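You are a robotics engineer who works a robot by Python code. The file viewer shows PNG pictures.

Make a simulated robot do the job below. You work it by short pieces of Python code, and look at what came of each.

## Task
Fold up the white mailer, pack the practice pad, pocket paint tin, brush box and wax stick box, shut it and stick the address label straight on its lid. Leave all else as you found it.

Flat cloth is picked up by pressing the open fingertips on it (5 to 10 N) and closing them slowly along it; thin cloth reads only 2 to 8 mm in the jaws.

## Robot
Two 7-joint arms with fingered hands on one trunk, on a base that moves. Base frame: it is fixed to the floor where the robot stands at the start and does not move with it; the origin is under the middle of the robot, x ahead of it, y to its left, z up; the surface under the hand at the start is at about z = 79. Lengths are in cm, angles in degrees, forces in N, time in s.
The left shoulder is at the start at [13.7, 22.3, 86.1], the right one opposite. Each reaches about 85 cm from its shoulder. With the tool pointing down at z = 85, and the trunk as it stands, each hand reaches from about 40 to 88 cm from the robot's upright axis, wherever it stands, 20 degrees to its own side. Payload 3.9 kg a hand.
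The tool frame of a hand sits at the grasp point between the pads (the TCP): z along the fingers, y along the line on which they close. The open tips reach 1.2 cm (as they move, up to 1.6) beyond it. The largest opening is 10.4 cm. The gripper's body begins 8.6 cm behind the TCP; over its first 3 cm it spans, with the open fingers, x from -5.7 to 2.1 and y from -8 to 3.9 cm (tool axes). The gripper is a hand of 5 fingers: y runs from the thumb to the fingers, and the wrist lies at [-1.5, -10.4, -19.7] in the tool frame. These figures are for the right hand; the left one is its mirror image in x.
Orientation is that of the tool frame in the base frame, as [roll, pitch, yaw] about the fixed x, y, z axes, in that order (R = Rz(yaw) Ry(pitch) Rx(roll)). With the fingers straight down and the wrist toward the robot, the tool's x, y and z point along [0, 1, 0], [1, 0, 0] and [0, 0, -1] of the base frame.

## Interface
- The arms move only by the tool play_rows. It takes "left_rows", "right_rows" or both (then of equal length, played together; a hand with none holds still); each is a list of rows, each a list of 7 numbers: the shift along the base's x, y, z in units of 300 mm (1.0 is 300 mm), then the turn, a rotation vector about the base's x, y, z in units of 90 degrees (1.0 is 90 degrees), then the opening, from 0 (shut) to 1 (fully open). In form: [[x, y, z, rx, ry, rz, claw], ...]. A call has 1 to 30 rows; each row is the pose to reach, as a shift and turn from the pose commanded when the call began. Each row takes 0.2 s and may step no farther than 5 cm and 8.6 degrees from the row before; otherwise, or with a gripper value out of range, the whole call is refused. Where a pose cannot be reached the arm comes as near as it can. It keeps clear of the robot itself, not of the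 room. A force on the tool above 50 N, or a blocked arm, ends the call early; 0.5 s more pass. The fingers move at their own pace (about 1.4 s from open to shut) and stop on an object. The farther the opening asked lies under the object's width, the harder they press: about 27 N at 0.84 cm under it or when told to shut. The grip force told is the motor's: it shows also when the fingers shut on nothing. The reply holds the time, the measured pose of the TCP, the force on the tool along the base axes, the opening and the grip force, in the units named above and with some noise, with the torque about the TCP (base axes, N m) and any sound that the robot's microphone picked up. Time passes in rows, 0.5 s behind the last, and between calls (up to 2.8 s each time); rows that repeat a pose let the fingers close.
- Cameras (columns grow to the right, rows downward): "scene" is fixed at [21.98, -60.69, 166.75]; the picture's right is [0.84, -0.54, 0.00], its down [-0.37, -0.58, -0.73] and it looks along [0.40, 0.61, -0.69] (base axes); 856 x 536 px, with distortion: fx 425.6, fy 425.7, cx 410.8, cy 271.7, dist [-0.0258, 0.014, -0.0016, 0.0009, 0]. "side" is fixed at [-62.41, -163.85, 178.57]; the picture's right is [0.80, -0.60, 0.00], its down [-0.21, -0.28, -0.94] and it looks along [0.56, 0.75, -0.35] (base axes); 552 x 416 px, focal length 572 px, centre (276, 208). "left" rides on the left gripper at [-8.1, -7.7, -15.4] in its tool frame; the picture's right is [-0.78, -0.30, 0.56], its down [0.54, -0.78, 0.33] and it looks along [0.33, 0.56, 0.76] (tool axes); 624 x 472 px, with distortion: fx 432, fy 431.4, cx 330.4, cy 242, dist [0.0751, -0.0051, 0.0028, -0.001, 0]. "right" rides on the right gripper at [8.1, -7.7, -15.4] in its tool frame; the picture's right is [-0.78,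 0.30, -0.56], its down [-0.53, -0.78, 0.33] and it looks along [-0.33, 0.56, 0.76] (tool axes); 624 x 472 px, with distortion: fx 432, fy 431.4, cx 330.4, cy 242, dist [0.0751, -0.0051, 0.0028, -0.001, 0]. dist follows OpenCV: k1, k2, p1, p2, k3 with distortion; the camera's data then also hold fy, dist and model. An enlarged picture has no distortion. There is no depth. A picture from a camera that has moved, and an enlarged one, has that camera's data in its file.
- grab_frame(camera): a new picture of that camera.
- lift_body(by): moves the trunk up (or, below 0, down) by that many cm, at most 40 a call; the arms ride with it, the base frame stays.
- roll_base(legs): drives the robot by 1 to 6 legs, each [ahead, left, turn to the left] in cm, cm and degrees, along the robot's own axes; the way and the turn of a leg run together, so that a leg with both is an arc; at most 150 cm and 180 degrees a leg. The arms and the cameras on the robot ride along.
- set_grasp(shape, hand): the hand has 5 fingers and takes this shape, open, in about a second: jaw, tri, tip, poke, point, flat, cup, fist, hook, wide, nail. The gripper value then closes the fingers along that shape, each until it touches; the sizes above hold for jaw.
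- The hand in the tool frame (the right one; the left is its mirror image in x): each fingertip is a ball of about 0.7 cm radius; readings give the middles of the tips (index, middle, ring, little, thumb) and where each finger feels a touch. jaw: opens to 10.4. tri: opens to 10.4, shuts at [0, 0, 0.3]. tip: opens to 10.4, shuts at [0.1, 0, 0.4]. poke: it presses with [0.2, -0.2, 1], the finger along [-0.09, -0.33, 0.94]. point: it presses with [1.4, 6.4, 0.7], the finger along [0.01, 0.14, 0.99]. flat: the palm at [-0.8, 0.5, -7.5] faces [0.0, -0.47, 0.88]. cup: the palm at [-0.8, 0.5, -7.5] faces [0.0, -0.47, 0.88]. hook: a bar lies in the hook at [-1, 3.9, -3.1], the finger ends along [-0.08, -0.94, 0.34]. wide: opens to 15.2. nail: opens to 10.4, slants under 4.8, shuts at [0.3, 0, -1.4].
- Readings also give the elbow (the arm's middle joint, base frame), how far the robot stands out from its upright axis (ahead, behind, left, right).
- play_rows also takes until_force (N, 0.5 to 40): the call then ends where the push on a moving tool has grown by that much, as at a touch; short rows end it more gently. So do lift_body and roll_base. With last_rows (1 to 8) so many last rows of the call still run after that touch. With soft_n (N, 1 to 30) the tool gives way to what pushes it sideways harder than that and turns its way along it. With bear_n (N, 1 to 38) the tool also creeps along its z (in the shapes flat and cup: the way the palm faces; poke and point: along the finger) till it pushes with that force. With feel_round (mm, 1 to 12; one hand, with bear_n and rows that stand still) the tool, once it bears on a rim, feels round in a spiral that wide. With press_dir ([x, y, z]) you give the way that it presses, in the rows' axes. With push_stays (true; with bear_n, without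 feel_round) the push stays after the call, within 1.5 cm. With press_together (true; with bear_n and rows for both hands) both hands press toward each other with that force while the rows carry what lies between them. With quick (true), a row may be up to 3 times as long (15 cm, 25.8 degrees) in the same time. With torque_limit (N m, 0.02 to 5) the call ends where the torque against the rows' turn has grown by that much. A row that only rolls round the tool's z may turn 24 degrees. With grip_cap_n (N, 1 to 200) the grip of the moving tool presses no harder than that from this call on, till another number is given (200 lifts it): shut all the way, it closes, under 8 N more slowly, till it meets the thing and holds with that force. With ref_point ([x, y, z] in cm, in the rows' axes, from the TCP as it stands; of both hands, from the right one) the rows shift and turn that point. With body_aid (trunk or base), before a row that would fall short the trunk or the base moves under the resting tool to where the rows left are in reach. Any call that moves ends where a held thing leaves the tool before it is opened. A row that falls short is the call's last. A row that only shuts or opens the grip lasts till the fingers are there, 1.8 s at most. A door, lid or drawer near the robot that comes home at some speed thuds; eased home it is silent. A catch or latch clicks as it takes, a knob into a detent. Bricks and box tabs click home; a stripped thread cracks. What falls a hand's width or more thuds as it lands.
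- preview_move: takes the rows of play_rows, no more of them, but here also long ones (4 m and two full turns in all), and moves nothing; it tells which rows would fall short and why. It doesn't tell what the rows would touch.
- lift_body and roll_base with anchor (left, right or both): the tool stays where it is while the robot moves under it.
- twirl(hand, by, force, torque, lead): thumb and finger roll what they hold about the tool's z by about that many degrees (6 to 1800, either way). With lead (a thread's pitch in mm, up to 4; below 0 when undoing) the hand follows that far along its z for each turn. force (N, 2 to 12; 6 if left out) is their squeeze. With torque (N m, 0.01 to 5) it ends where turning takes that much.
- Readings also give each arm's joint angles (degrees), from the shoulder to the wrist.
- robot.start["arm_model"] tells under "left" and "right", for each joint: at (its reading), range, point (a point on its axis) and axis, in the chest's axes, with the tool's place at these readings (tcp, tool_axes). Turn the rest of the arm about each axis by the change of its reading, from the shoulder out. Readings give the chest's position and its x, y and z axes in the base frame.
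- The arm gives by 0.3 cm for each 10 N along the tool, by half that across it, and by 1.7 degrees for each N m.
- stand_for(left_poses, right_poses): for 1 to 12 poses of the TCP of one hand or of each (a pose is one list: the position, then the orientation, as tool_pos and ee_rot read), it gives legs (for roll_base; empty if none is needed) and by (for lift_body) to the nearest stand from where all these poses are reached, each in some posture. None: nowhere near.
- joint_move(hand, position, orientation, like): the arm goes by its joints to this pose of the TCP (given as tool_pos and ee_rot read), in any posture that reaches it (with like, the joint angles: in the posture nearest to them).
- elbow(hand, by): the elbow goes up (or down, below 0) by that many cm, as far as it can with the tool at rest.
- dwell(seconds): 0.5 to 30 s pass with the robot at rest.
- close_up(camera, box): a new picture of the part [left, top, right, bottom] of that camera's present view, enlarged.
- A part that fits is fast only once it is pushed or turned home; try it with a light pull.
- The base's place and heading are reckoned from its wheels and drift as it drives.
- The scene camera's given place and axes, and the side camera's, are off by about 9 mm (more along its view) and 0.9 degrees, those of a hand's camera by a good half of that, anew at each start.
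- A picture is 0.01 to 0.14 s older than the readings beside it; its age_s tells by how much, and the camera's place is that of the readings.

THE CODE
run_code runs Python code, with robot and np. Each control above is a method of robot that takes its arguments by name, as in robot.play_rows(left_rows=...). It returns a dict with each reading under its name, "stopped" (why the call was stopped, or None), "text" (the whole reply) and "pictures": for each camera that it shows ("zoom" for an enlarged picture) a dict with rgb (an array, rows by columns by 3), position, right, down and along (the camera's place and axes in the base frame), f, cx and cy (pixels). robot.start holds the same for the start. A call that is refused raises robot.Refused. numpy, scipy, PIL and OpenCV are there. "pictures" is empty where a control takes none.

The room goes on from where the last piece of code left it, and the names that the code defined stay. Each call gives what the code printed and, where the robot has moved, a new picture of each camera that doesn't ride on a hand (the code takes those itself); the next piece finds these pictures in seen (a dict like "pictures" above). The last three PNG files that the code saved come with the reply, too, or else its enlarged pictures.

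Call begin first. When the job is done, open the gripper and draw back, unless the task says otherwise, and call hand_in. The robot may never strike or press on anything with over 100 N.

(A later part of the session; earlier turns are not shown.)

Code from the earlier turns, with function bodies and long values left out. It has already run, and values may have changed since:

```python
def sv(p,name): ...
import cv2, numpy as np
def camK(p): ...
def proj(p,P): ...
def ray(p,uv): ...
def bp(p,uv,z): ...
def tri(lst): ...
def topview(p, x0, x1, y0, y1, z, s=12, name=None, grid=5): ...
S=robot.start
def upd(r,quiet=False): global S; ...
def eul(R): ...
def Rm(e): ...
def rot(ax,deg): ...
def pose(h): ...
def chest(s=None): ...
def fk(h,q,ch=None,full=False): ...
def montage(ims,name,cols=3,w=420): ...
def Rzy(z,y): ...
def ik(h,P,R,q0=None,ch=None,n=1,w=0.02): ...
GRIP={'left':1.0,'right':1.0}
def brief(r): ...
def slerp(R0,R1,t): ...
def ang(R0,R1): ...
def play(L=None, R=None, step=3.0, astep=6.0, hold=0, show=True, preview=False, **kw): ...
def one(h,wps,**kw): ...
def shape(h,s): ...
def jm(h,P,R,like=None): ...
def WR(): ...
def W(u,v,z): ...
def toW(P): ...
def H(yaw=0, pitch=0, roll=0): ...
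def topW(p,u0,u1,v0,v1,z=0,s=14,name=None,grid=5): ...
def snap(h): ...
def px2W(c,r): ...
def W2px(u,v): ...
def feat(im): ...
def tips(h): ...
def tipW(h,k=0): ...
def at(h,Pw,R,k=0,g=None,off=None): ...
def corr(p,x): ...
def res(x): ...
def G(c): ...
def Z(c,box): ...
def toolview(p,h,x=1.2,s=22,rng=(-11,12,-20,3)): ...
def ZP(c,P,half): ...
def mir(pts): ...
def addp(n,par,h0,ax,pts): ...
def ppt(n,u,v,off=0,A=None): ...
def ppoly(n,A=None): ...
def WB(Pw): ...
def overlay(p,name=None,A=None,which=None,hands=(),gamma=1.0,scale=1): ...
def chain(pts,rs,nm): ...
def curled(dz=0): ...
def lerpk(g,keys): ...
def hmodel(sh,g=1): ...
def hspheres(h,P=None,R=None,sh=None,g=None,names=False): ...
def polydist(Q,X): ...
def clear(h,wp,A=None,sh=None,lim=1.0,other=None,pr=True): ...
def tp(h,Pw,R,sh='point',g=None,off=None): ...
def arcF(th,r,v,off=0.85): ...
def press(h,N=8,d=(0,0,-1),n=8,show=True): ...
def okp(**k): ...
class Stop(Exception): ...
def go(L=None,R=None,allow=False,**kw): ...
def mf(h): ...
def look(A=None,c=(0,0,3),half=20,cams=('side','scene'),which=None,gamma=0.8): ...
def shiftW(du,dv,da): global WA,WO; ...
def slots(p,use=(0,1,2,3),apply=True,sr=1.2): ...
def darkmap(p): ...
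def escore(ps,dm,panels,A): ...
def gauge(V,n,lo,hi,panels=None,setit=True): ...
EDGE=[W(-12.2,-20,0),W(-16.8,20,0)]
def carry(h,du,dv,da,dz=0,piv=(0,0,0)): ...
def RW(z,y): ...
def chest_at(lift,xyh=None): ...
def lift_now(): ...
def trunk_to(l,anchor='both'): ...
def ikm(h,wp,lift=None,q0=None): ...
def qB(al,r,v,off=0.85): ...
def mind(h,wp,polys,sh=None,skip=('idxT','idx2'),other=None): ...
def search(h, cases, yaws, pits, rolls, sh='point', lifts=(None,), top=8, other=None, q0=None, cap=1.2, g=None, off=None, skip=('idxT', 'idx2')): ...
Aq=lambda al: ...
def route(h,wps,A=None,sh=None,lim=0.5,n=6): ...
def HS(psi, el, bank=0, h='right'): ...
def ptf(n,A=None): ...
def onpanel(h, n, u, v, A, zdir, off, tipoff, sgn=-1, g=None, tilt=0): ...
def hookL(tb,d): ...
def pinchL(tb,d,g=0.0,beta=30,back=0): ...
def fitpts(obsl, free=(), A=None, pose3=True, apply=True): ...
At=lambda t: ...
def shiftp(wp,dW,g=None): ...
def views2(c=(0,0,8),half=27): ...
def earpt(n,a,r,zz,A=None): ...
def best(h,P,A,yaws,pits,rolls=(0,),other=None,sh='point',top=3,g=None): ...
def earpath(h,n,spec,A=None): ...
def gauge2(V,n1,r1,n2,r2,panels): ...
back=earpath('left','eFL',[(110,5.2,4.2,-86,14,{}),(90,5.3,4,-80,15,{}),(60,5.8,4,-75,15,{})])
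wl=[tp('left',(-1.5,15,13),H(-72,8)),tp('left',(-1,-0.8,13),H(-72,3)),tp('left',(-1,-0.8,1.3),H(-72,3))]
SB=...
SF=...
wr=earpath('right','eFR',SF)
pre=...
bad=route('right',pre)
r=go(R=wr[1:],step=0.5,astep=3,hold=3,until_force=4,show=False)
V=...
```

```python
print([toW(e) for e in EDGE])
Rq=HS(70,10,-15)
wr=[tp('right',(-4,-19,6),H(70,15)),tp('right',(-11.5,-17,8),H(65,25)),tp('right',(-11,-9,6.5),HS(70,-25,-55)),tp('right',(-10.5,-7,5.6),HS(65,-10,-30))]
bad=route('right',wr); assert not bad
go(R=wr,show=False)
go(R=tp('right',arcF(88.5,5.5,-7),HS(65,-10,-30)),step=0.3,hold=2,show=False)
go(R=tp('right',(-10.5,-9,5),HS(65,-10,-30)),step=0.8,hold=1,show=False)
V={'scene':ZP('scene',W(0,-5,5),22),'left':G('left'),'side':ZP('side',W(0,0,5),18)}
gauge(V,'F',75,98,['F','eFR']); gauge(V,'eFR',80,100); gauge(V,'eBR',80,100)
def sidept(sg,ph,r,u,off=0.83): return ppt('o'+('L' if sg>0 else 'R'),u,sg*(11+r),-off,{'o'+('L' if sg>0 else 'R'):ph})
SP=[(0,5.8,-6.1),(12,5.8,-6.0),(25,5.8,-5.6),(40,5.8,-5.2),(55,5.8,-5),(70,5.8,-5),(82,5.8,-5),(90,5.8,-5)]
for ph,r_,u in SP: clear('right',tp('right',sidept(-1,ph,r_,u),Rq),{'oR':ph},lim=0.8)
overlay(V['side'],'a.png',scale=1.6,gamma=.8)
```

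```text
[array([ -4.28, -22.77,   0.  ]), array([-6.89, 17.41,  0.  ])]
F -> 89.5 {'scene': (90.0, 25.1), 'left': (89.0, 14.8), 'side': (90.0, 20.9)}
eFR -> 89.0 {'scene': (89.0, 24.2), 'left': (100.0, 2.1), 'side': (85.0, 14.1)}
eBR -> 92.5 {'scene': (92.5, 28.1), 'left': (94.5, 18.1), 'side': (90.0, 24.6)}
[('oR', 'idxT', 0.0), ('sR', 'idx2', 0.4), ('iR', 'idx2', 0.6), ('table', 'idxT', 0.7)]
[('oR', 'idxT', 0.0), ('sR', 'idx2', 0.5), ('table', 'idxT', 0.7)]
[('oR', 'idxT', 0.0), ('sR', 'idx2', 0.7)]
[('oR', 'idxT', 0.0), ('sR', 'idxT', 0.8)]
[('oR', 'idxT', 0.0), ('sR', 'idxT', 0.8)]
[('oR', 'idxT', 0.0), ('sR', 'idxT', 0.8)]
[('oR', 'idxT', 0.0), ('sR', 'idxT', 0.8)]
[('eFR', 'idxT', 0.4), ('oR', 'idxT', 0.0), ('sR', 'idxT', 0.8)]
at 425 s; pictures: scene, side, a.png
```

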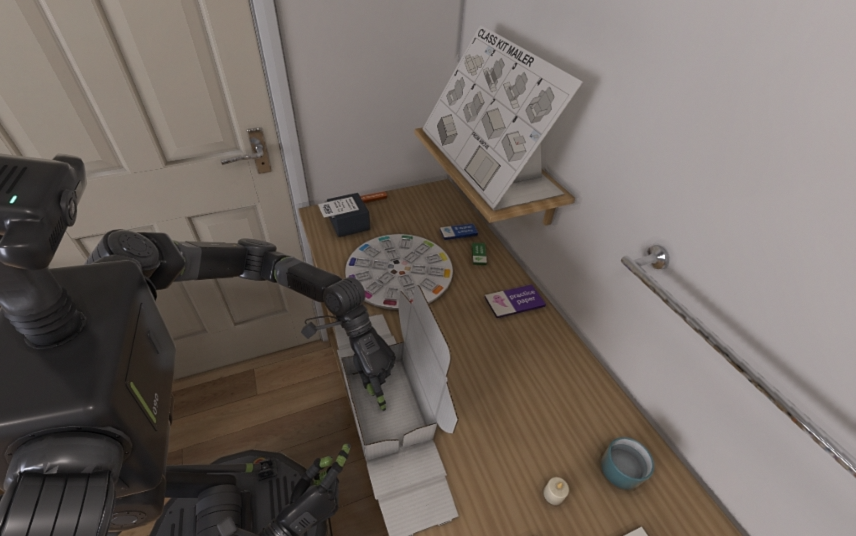

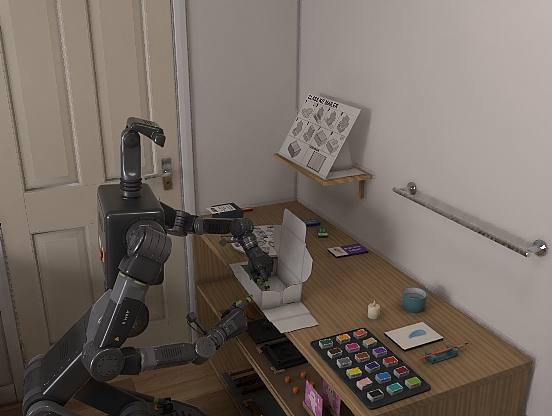

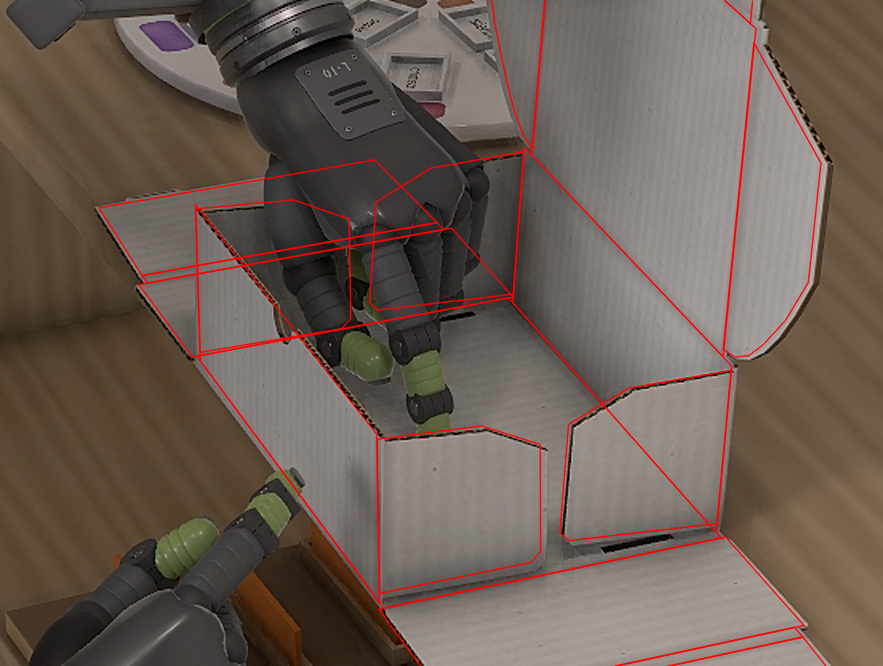

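```python
wr=[tp('right',(-10.5,-14,4),Rq),tp('right',(-10,-17.5,-1.6),Rq)]
assert not route('right',wr)
go(R=wr,show=False)
r=go(R=tp('right',(-6.1,-16.8,-1.6),Rq),step=1,until_force=3,show=False); assert not r['stopped']
wr=[tp('right',sidept(-1,ph,r_,u),Rq) for ph,r_,u in SP]
r=go(R=wr[:5],step=0.6,hold=3,until_force=6,show=False); print(r['stopped'],mf('right'))
sv(ZP('side',W(0,-6,5),18),'c.png')
if not r['stopped']:
    r=go(R=wr[5:],step=0.5,hold=3,until_force=4,show=False); print(r['stopped'],mf('right'),tipW('right'))
V=look({'oR':90},c=(0,-6,6),half=22,cams=('scene','side'))
```

```text
None [-0.65 -1.26 -1.14]
None [ 0.03 -1.08 -0.63] [ -4.94 -11.92   5.98]
at 436 s; pictures: scene, side, c.png, a.png, b.png
```

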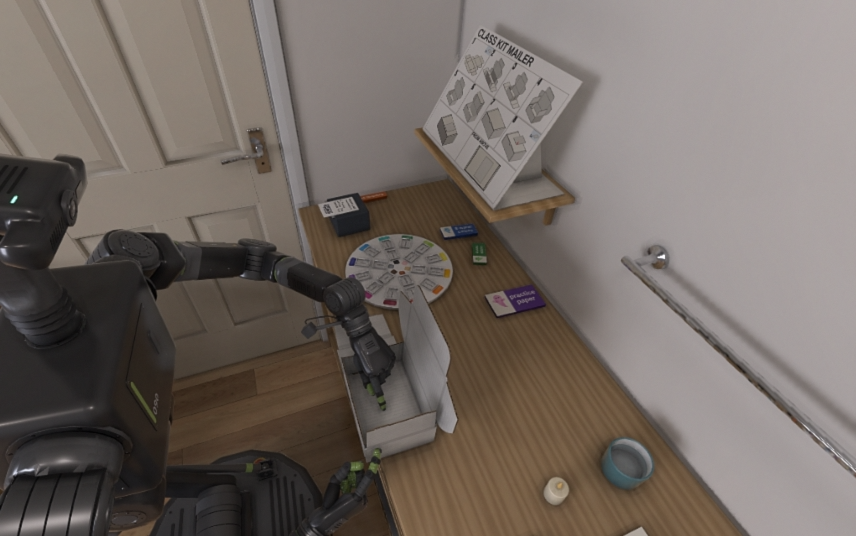

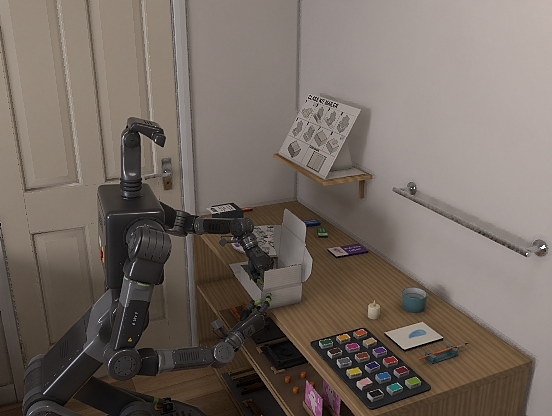

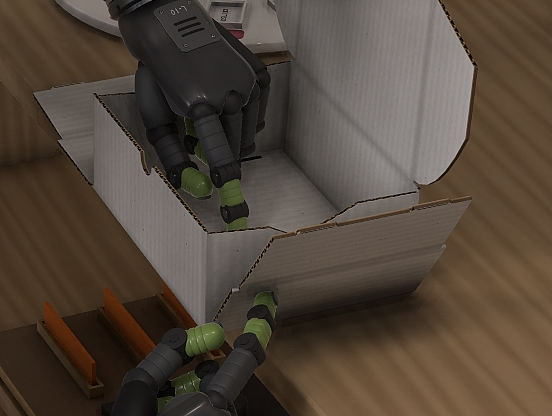

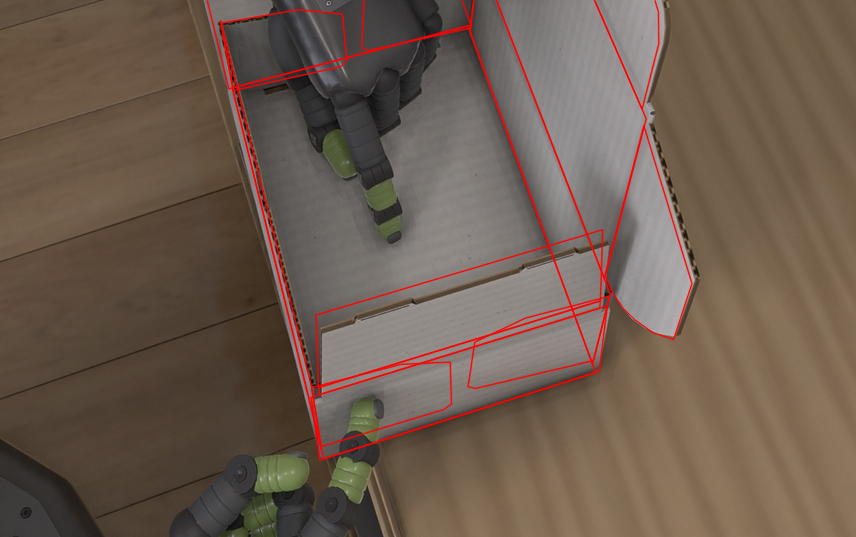

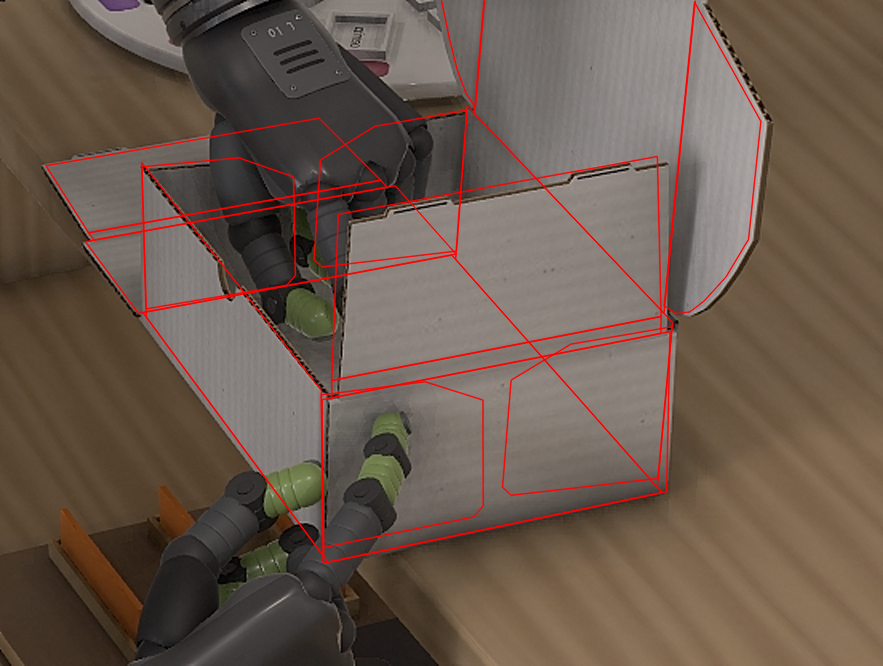

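```python
r=go(R=tp('right',(-5,-11.0,5.9),Rq),step=0.15,until_force=2.0,show=False); print(r['stopped'],mf('right'),tipW('right'))
upd(robot.dwell(seconds=0.6)); print(mf('right'))
V=views2((0,-6,6),22); gauge(V,'oR',80,100,['iR'])
go(R=[tp('right',sidept(-1,ph,r_,u),Rq) for ph,r_,u in [(80,5.8,-5),(65,5.8,-5),(50,5.8,-5),(35,5.8,-5.5)]]+[tp('right',(-10,-17,2.6),Rq)],step=0.7,hold=2,show=False)
V=views2((0,-6,6),22); gauge(V,'oR',30,80,['iR','oR'])
V=look(c=(0,-6,6),half=22,cams=('scene','side'))
```

```text
t=437.5 stopped=stopped in row 5 (right hand): the force on the tool changed by as much as was asked; the commanded pose now lies on the row's line, as far along as the tool got
 L pos[44.5, -12.72, 79.26] rot[174.5, -0.2, 3.2] F[-0.7, -0.6, 15.1] w=0.01 gf=0.0 q[48, 35, -55, 104, 68, -60, -20]
 R pos[32.21, -24.93, 82.14] rot[56.0, -71.9, 177.9] F[0.6, -1.0, 0.7] w=0.01 gf=0.0 q[-19, 9, -3, 103, 141, -40, -48]
 left_touch: [[-1.55, 6.35, 0.53], -, -, -, -] | right_touch: [[1.35, 6.07, 0.47], -, -, -, -] | right joints allow a turn about the tool's z of: [220.0, -150.0] | stopped in row 5 (right hand): the force on the tool changed by as much as was asked; the commanded pose now lies on the row's line, as far along as the tool got
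stopped in row 5 (right hand): the force on the tool changed by as much as was asked; the commanded pose now lies on the row's line, as far along as the tool got [ 0.84 -0.81  0.7 ] [ -5.05 -11.35   6.08]
[ 0.88 -1.77  0.5 ]
oR -> 91.5 {'scene': (91.5, 23.4), 'side': (92.0, 16.3)}
oR -> 61.0 {'scene': (61.0, 9.2), 'side': (61.0, 19.5)}
at 442 s; pictures: scene, side, a.png, b.png
```

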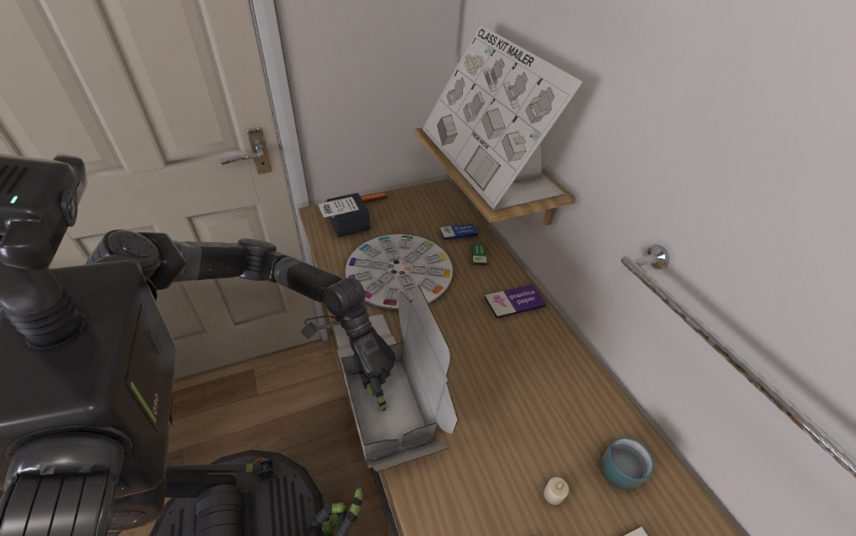

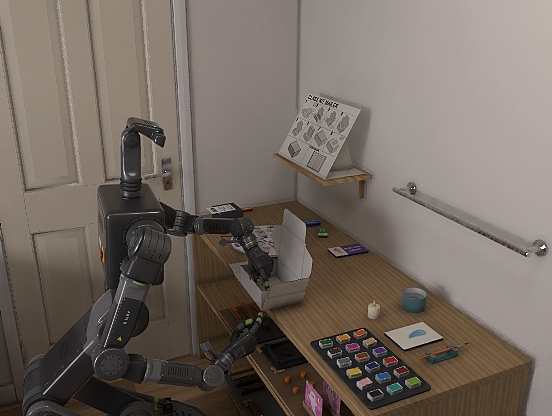

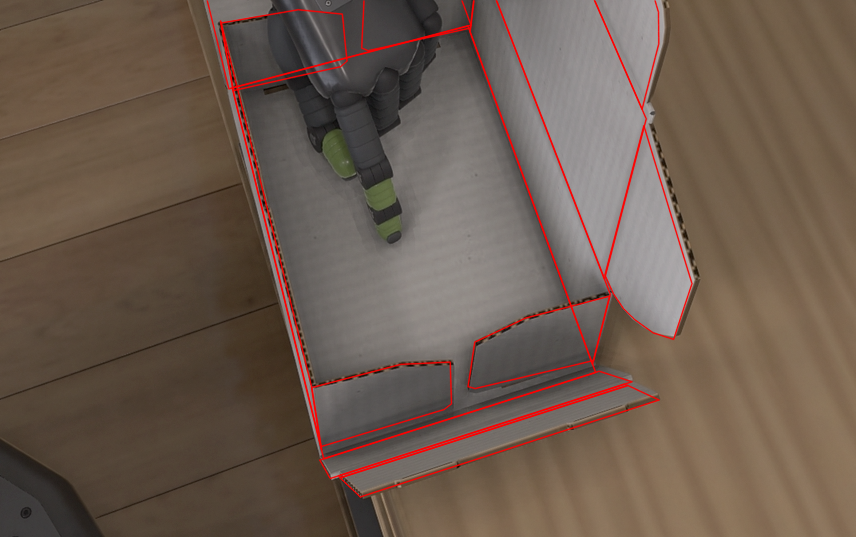

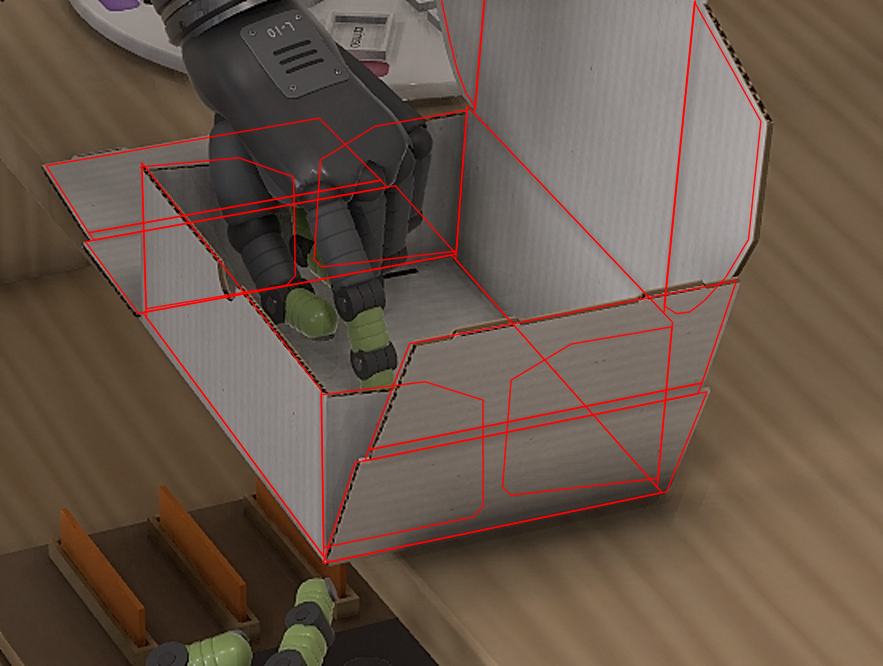

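```python
def rollpose(h,st,r,pit=None,zT=None,g=0.58,u0=-1.0,off=0.83):
    s='L' if h=='left' else 'R'; sg=1 if h=='left' else -1
    A={'o'+s:st[0],'s'+s:st[1],'i'+s:st[2]}
    Fp=ppt('i'+s,u0,sg*(18.9+r),-off,A)
    if zT is not None:
        T=ppt('o'+s,u0,sg*(11+zT),-0.85,A); d=Fp-T; sp=np.linalg.norm(d); g=(sp-1.5)/10.4; pit=np.degrees(np.arctan2(d[2],abs(d[1])))
    R=H(-sg*90,pit); sp=1.5+10.4*g
    return (W(*Fp)-R@np.array([0,sp/2,0.38]),R,float(g)),A,pit
ST=[((52,0,0),5.6,58,None),((61,0,0),5.6,58,None),((75,5,5),5.6,55,None),((91,14,12),5.5,49,None),((91,30,22),5.3,43,None),((91,45,30),5.1,36,None),((91,55,40),4.9,None,4.7),((91,68,47),4.8,None,4.3),((91,80,53),4.7,None,3.8),((91,88,62),4.6,None,3.3),((91,90,74),4.4,None,3.0),((91,90,88),4.3,None,2.9)]
q=[60,50,-50,80,105,-85,-85]
for st,r_,pit,zT in ST:
    wp,A,pt=rollpose('right',st,r_,pit,zT); print(st,round(pt),round(wp[2],2),toW(wp[0]),ikm('right',wp,q0=q),end=' '); clear('right',wp,A if st[0]>60 else {},sh='jaw',lim=0.5)
```

```text
(52, 0, 0) 58 0.58 [ -1.   -22.28   7.25] ([34, 35, -12, 61, 131, -98, -90], 17) []
(61, 0, 0) 58 0.58 [ -1.   -20.59   8.53] ([33, 34, -11, 66, 130, -96, -87], 19) [('iR', 'mid2', -0.6)]
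(75, 5, 5) 55 0.58 [ -1.   -16.77  10.4 ] ([32, 32, -11, 75, 126, -89, -80], 26) [('iR', 'mid2', 0.0)]
(91, 14, 12) 49 0.58 [ -1.   -11.68  10.68] ([34, 31, -16, 83, 120, -82, -75], 33) [('iR', 'idxT', 0.1)]
(91, 30, 22) 43 0.58 [-1.   -9.77  9.47] ([36, 32, -22, 86, 116, -78, -72], 37) [('iR', 'idxT', 0.1)]
(91, 45, 30) 36 0.58 [-1.   -8.86  7.92] ([38, 35, -28, 88, 112, -74, -69], 41) [('eFR', 'thbT', 0.3), ('oR', 'thbT', 0.1), ('iR', 'idxT', 0.0)]
(91, 55, 40) 26 0.55 [-1.   -8.7   6.76] ([45, 38, -38, 91, 108, -71, -64], 44) [('eFR', 'thbT', 0.4), ('oR', 'thbT', 0.1), ('iR', 'idxT', 0.0)]
(91, 68, 47) 16 0.48 [-1.   -8.74  5.67] ([54, 41, -51, 93, 103, -68, -57], 47) [('eFR', 'thbT', 0.4), ('oR', 'thbT', 0.1), ('iR', 'idxT', -0.0)]
(91, 80, 53) 8 0.4 [-1.   -9.03  4.7 ] ([60, 42, -60, 94, 100, -67, -52], 48) [('eFR', 'thbT', 0.4), ('oR', 'thbT', 0.1), ('iR', 'idxT', -0.0)]
(91, 88, 62) 3 0.3 [-1.   -9.5   3.93] ([64, 42, -65, 94, 97, -67, -49], 48) [('eFR', 'thbT', 0.4), ('oR', 'thbT', 0.1), ('iR', 'midT', -0.1)]
(91, 90, 74) 1 0.2 [ -1.   -10.     3.56] ([65, 42, -66, 94, 97, -67, -49], 48) [('eFR', 'thbT', 0.3), ('oR', 'thbT', 0.0), ('iR', 'midT', -0.1)]
(91, 90, 88) -1 0.1 [ -1.   -10.5    3.38] ([67, 42, -69, 94, 96, -68, -47], 47) [('eFR', 'thbT', 0.3), ('eBR', 'ringT', 0.1), ('oR', 'thbT', -0.0), ('iR', 'idxT', -0.1)]
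at 442 s; pictures: none, as the robot has not moved
```

```python
ST[0]=((50,0,0),6.3,55,None); ST[1]=((61,0,0),6.0,55,None); ST[2]=((75,5,5),5.7,54,None)
RP=[rollpose('right',*s) for s in ST]
go(R=tp('right',(-12,-22,12),HS(75,-10,-40)),show=False)
shape('right','jaw')
pre=[shiftp(RP[0][0],(-6,-4,7)),shiftp(RP[0][0],(0,-2,2)),RP[0][0]]
bad=route('right',pre); print(okp(R=pre+[x[0] for x in RP])); assert not bad
go(R=pre,show=False,grip_cap_n=12)
r=go(R=[x[0] for x in RP[1:4]],step=0.6,astep=3,hold=3,until_force=6,show=False); print(r['stopped'],mf('right'),S.get('right_touch'))
overlay(ZP('side',W(0,-8,7),16),'c.png',RP[3][1],which=['oR','sR','iR'],scale=1.6,gamma=.8)
if not r['stopped']:
    r=go(R=[x[0] for x in RP[4:7]],step=0.5,astep=3,hold=3,until_force=6,show=False); print(r['stopped'],mf('right'),S.get('right_touch'))
V=look(RP[6][1],c=(0,-6,6),half=18,cams=('right','left'),which=['oR','sR','iR'])
```

```text
True
None [-0.07 -1.28  0.3 ] [[0.99, 4.0, 1.15], None, None, None, None]
None [-0.32 -0.14  1.69] [None, [-1.26, 3.49, 1.13], None, None, None]
at 459 s; pictures: scene, side, c.png, a.png, b.png
```

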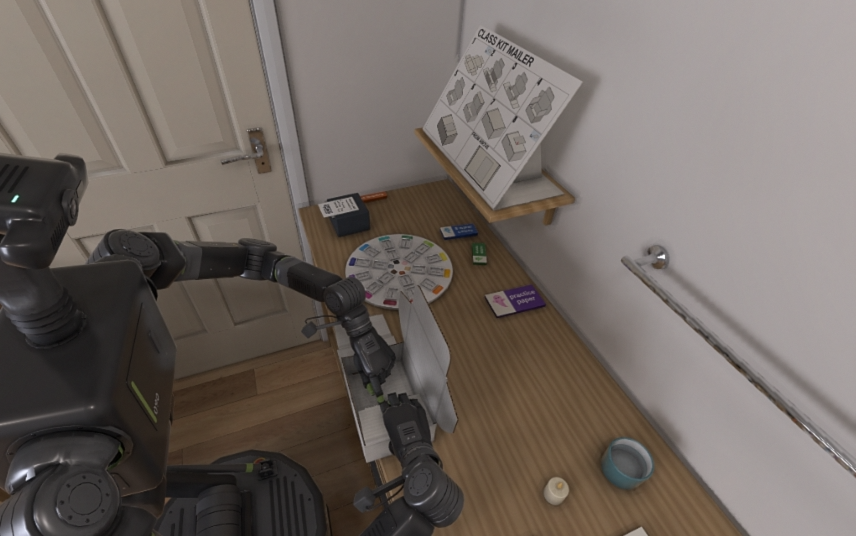

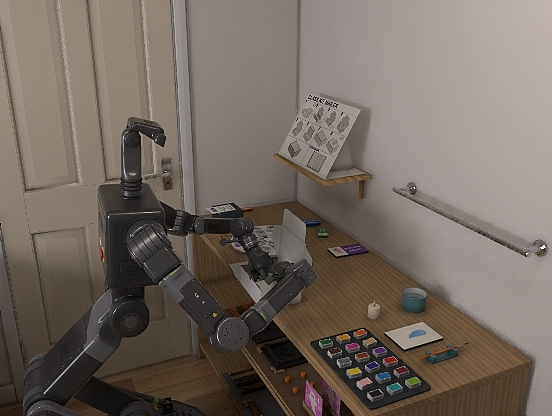

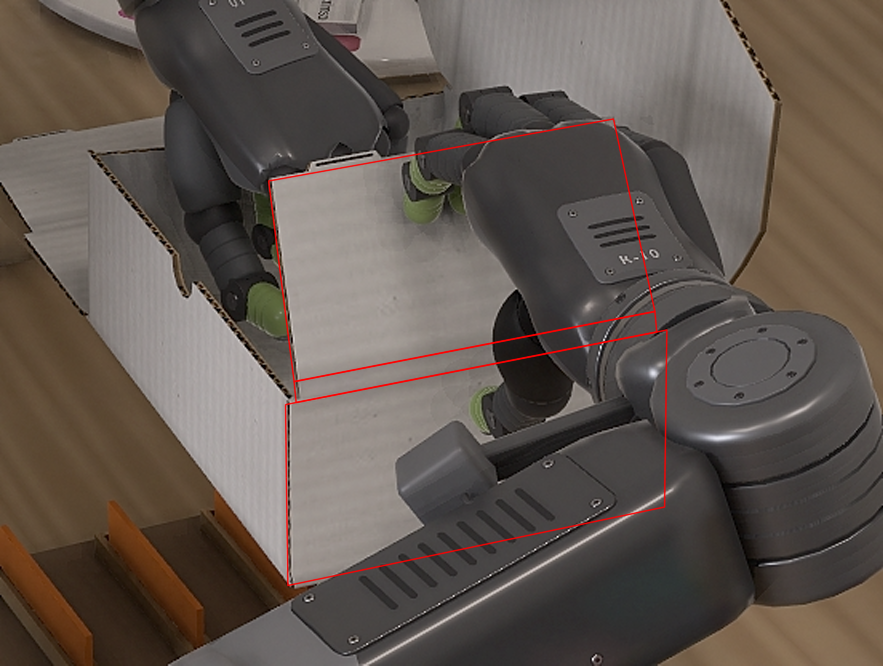

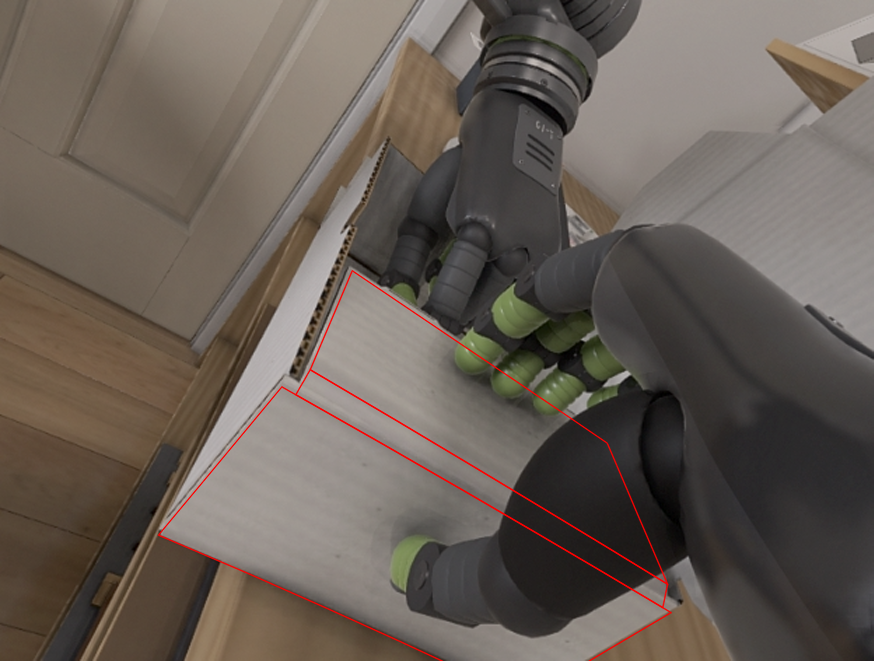

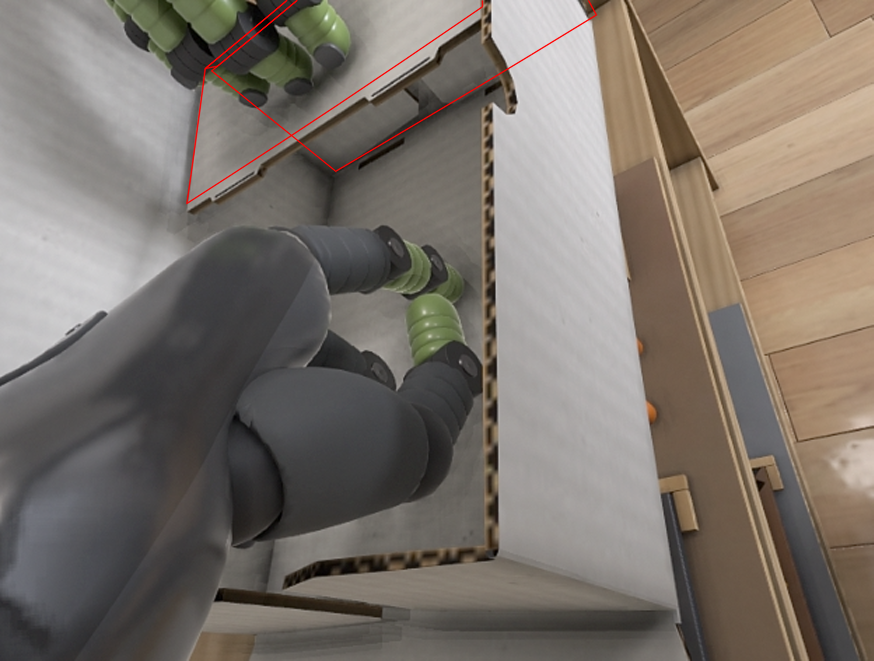

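```python
for k in (7,8,9):
    r=go(R=RP[k][0],step=0.4,astep=3,hold=4,until_force=7,show=False); print(ST[k][0],r['stopped'],mf('right'),S['right_width'],S['right_gripper_force'],S.get('right_touch'))
    if r['stopped']: break
V=look(RP[k][1],c=(0,-6,6),half=18,cams=('right','left'),which=['oR','sR','iR'])
```

```text
(91, 68, 47) None [ 0.58 -0.18  2.2 ] 4.39 0.1 [[0.59, 2.5, 0.91], [-1.42, 2.78, 1.12], None, None, [0.02, -2.22, 0.47]]
(91, 80, 53) None [0.32 0.48 2.33] 4.14 0.0 [[0.59, 2.31, 0.74], [-1.32, 2.54, 1.03], None, None, None]
(91, 88, 62) None [-0.91 -0.65  1.58] 2.98 2.7 [[0.61, 1.61, 0.65], [-1.12, 1.62, 0.63], None, None, [-0.03, -1.34, 0.34]]
at 465 s; pictures: scene, side, a.png, b.png
```

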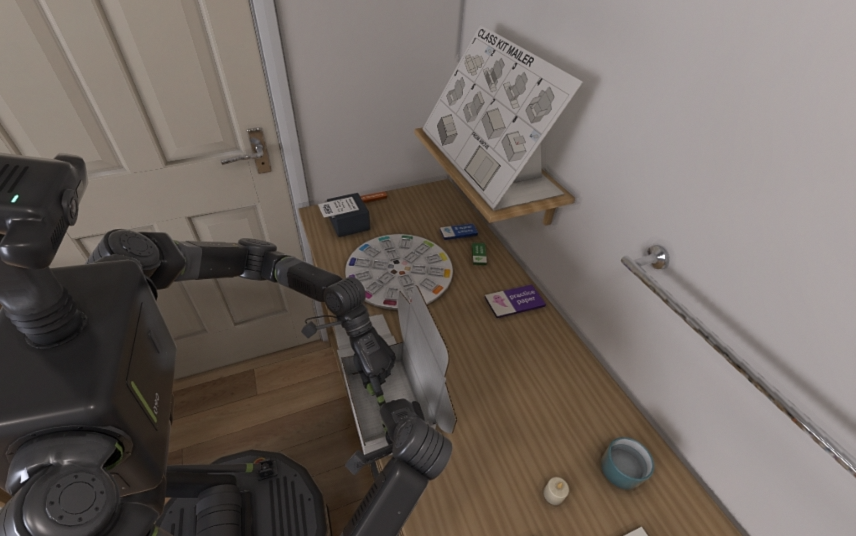

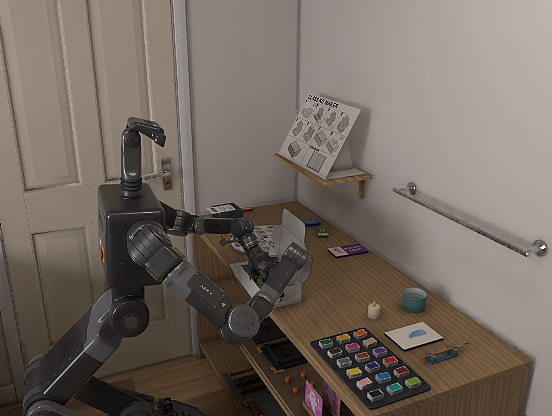

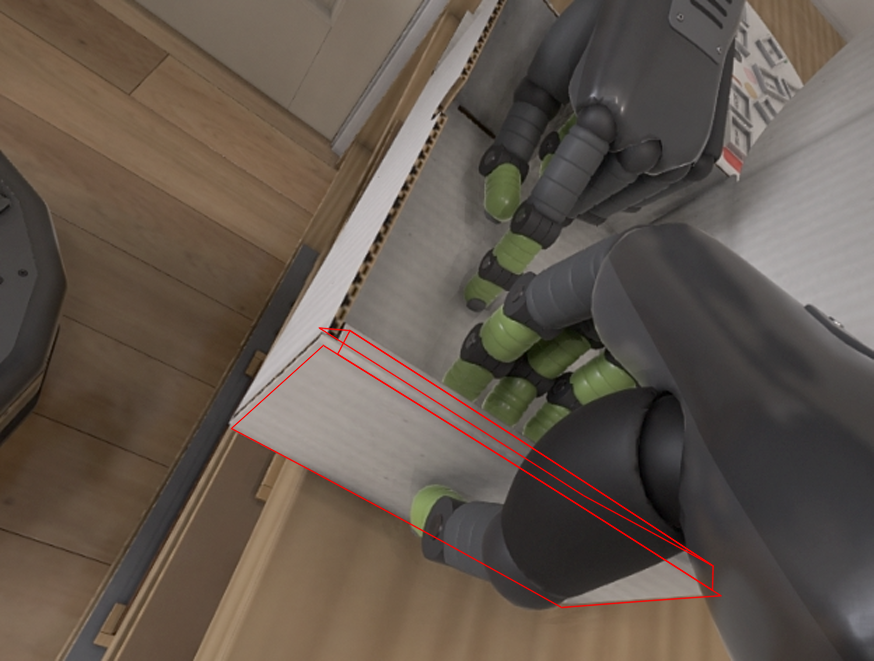

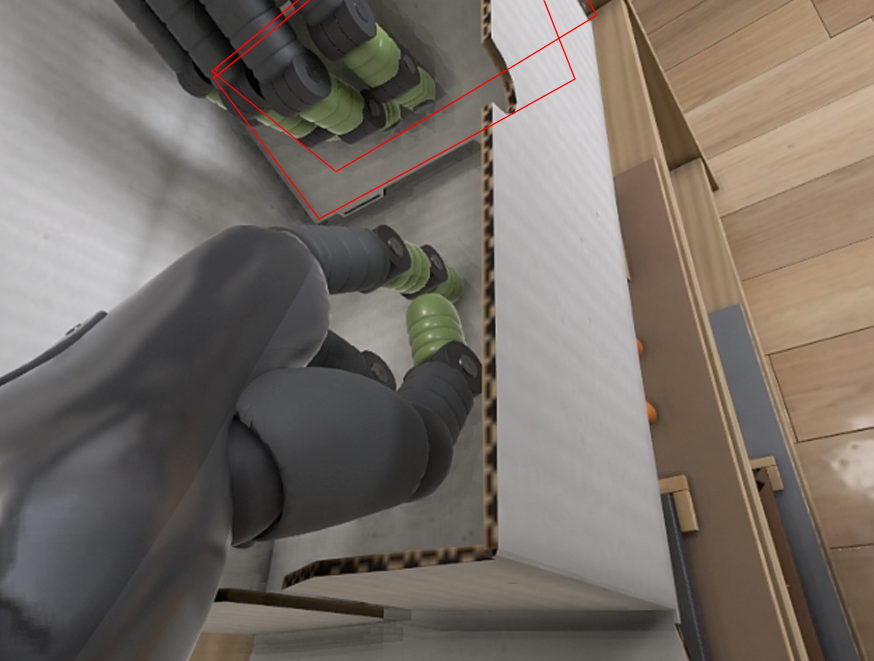

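```python
r=go(R=RP[10][0],step=0.3,astep=3,hold=4,until_force=9,show=True,grip_cap_n=20)
r=go(R=(RP[11][0][0],RP[11][0][1],0.0),step=0.15,astep=3,hold=6,show=True); print(mf('right'))
sv(Z('left',[170,0,400,175]),'a.png'); sv(Z('right',[150,170,450,400]),'b.png')
```

```text
t=466.9 stopped=None
 L pos[44.5, -12.63, 79.18] rot[174.5, -0.2, 3.2] F[-0.8, -0.4, 14.0] w=9.57 gf=0.1 q[48, 35, -55, 103, 68, -60, -20]
 R pos[40.91, -28.09, 82.73] rot[178.4, -0.1, 165.1] F[-2.0, -0.9, 5.4] w=2.49 gf=12.3 q[46, 30, -36, 95, 79, -87, -49]
 left_mean force: [-0.17, -0.28, 14.0] | left_touch: [[-1.61, 6.45, 0.47], -, -, -, -] | right_mean force: [-1.95, -1.63, 5.72] | right_touch: [[0.59, 1.36, 0.4], [-1.12, 1.34, 0.49], [-2.8, 1.16, 0.11], -, [-0.04, -1.12, 0.23]] | right joints allow a turn about the tool's z of: [120.0, -140.0]
t=469.3 stopped=None
 L pos[44.62, -12.56, 79.14] rot[174.6, -0.2, 3.3] F[0.0, -2.2, 14.3] w=0.0 gf=0.0 q[48, 35, -55, 103, 68, -60, -20]
 R pos[40.83, -28.48, 82.8] rot[-178.9, 0.2, 164.9] F[-1.7, 7.0, 8.7] w=2.13 gf=19.7 q[48, 30, -38, 95, 78, -88, -48]
 left_mean force: [0.17, -1.2, 12.9] | left_touch: [[-1.63, 6.46, 0.39], -, -, -, -] | right_mean force: [-1.19, 5.9, 9.9] | right_touch: [[0.7, 1.35, 0.48], [-1.23, 1.42, 0.66], [-2.67, 1.37, 0.08], -, [0.08, -0.87, 0.15]] | right joints allow a turn about the tool's z of: [120.0, -140.0]
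[-2.67  5.39  9.9 ]
at 469 s; pictures: scene, side, a.png, b.png
```

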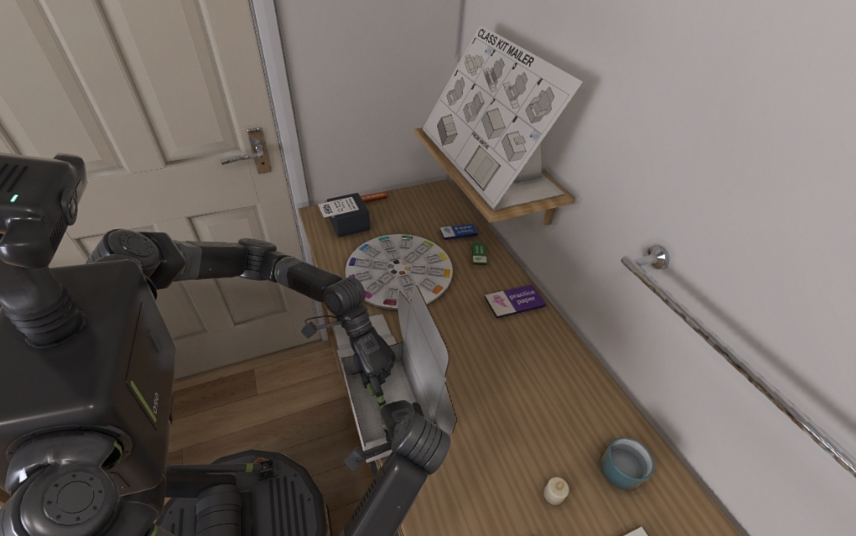

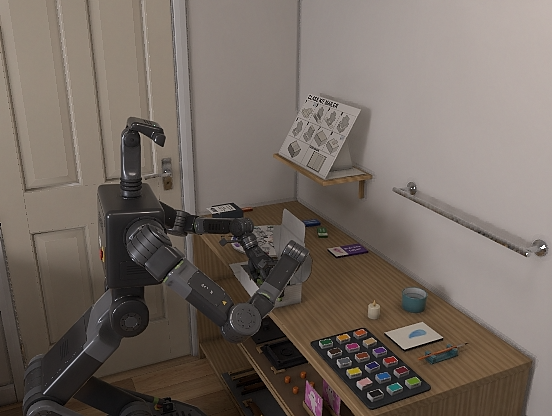

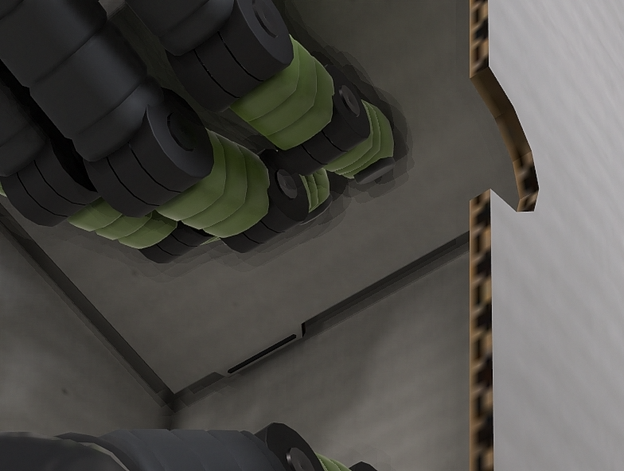

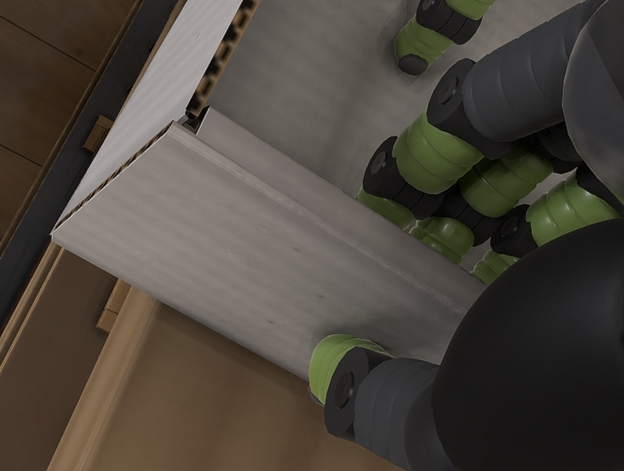

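```python
def rel(h,du,dv,dz,g=None,n=1,hold=4,**kw):
    d=WR()@np.array([du,dv,dz],float)/30; g=GRIP[h] if g is None else g
    rows=[[*(d*(i+1)/n),0,0,0,g] for i in range(n)]+[[*d,0,0,0,g]]*hold
    r=upd(robot.play_rows(**{h+'_rows':np.array(rows).tolist()},**kw)); GRIP[h]=g; return r
def snd(r): return [l for l in r['text'].split('\n') if 'sound' in l or 'click' in l or 'heard' in l]
for k in range(4):
    r=rel('right',0,0.05,0.17); print(toW(pose('right')[0]),mf('right'),S['right_width'],S['right_gripper_force'],snd(r))
    if S['right_width']<1.3 or mf('right')[2]<-3: break
sv(Z('left',[170,0,400,175]),'a.png'); sv(Z('right',[150,170,450,400]),'b.png')
```

```text
[ -1.05 -10.26   3.77] [-0.83  5.75  6.18] 2.11 20.1 []
[ -1.06 -10.27   3.78] [-2.04  6.68  4.6 ] 2.08 19.9 []
[ -1.07 -10.26   3.8 ] [-0.95  5.17  1.45] 2.1 20.3 []
[ -0.9  -10.12   3.8 ] [-1.25  3.83 -0.08] 2.07 20.0 []
at 474 s; pictures: scene, side, a.png, b.png
```

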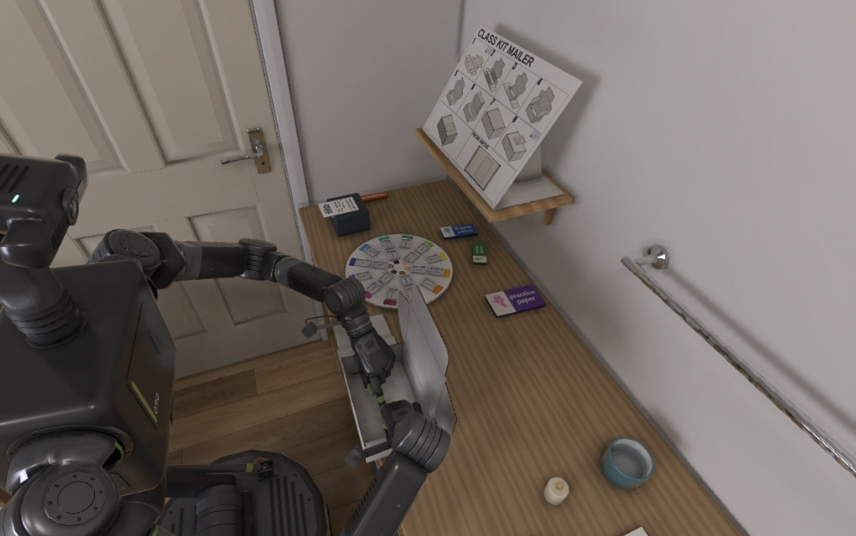

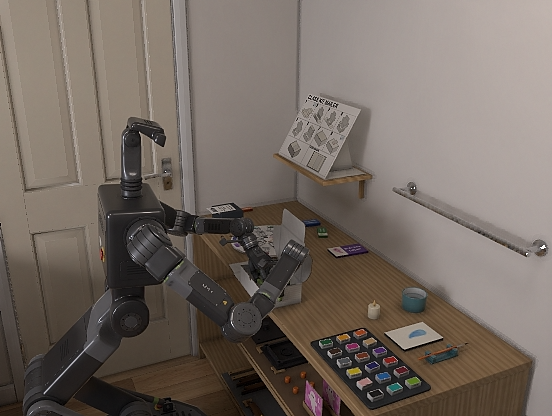

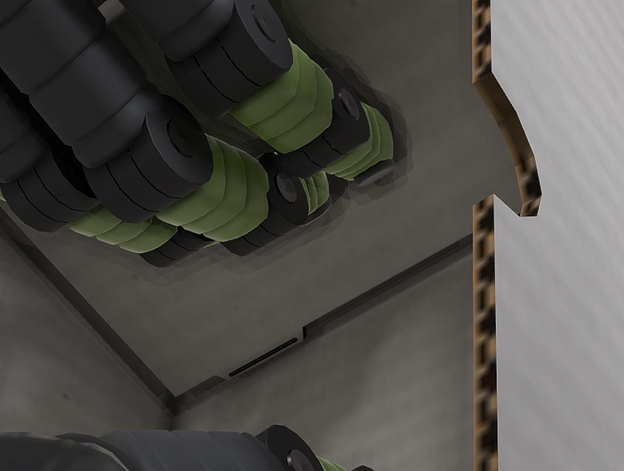

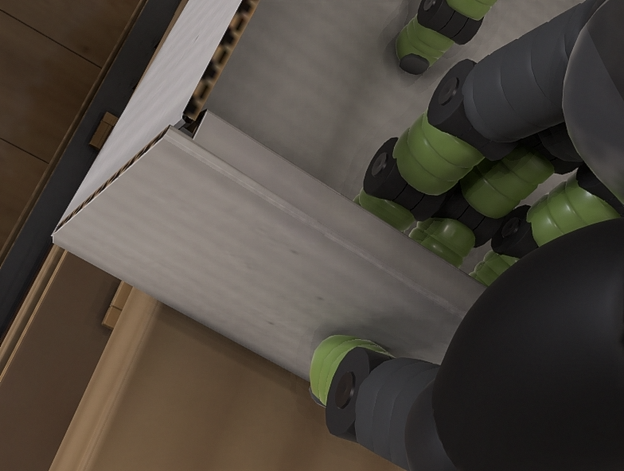

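```python
pl=Z('left',[170,0,400,175]); pr=Z('right',[150,170,450,400])
x=fitpts([(pr,'oR',(-7.3,-18.15),(172,124)),(pr,'iR',(-6.9,-18.9),(207,108)),(pr,'oR',(-7.3,-11),(53,240)),(pl,'iR',(6.6,-25.9),(176,399))],free=('oR','sR','iR'),A={'oR':91,'sR':88,'iR':70},pose3=False,apply=False)
A=dict(zip(('oR','sR','iR'),x[3:])); print(ppt('iR',0,-25.9,0,A),ppt('iR',0,-26.25,0,A),ppt('iR',0,-18.9,0,A))
overlay(pl,'a.png',A,which=['base','oR','sR','iR','F'],gamma=.6,scale=1.4)
pz=Z('right',[200,195,290,265]); overlay(pz,'b.png',A,which=['oR','sR','iR','F','eFR'],gamma=.8,scale=1.4)
overlay(ZP('scene',W(-3,-10,5),9),'c.png',A,which=[],gamma=.8)
```

```text
fit [ -0.     0.    -0.    92.42 100.25  58.83] res 0.08
[ 0.   -7.75  0.46] [ 0.   -7.63  0.13] [ 0.   -9.97  7.1 ]
at 474 s; pictures: a.png, b.png, c.png
```

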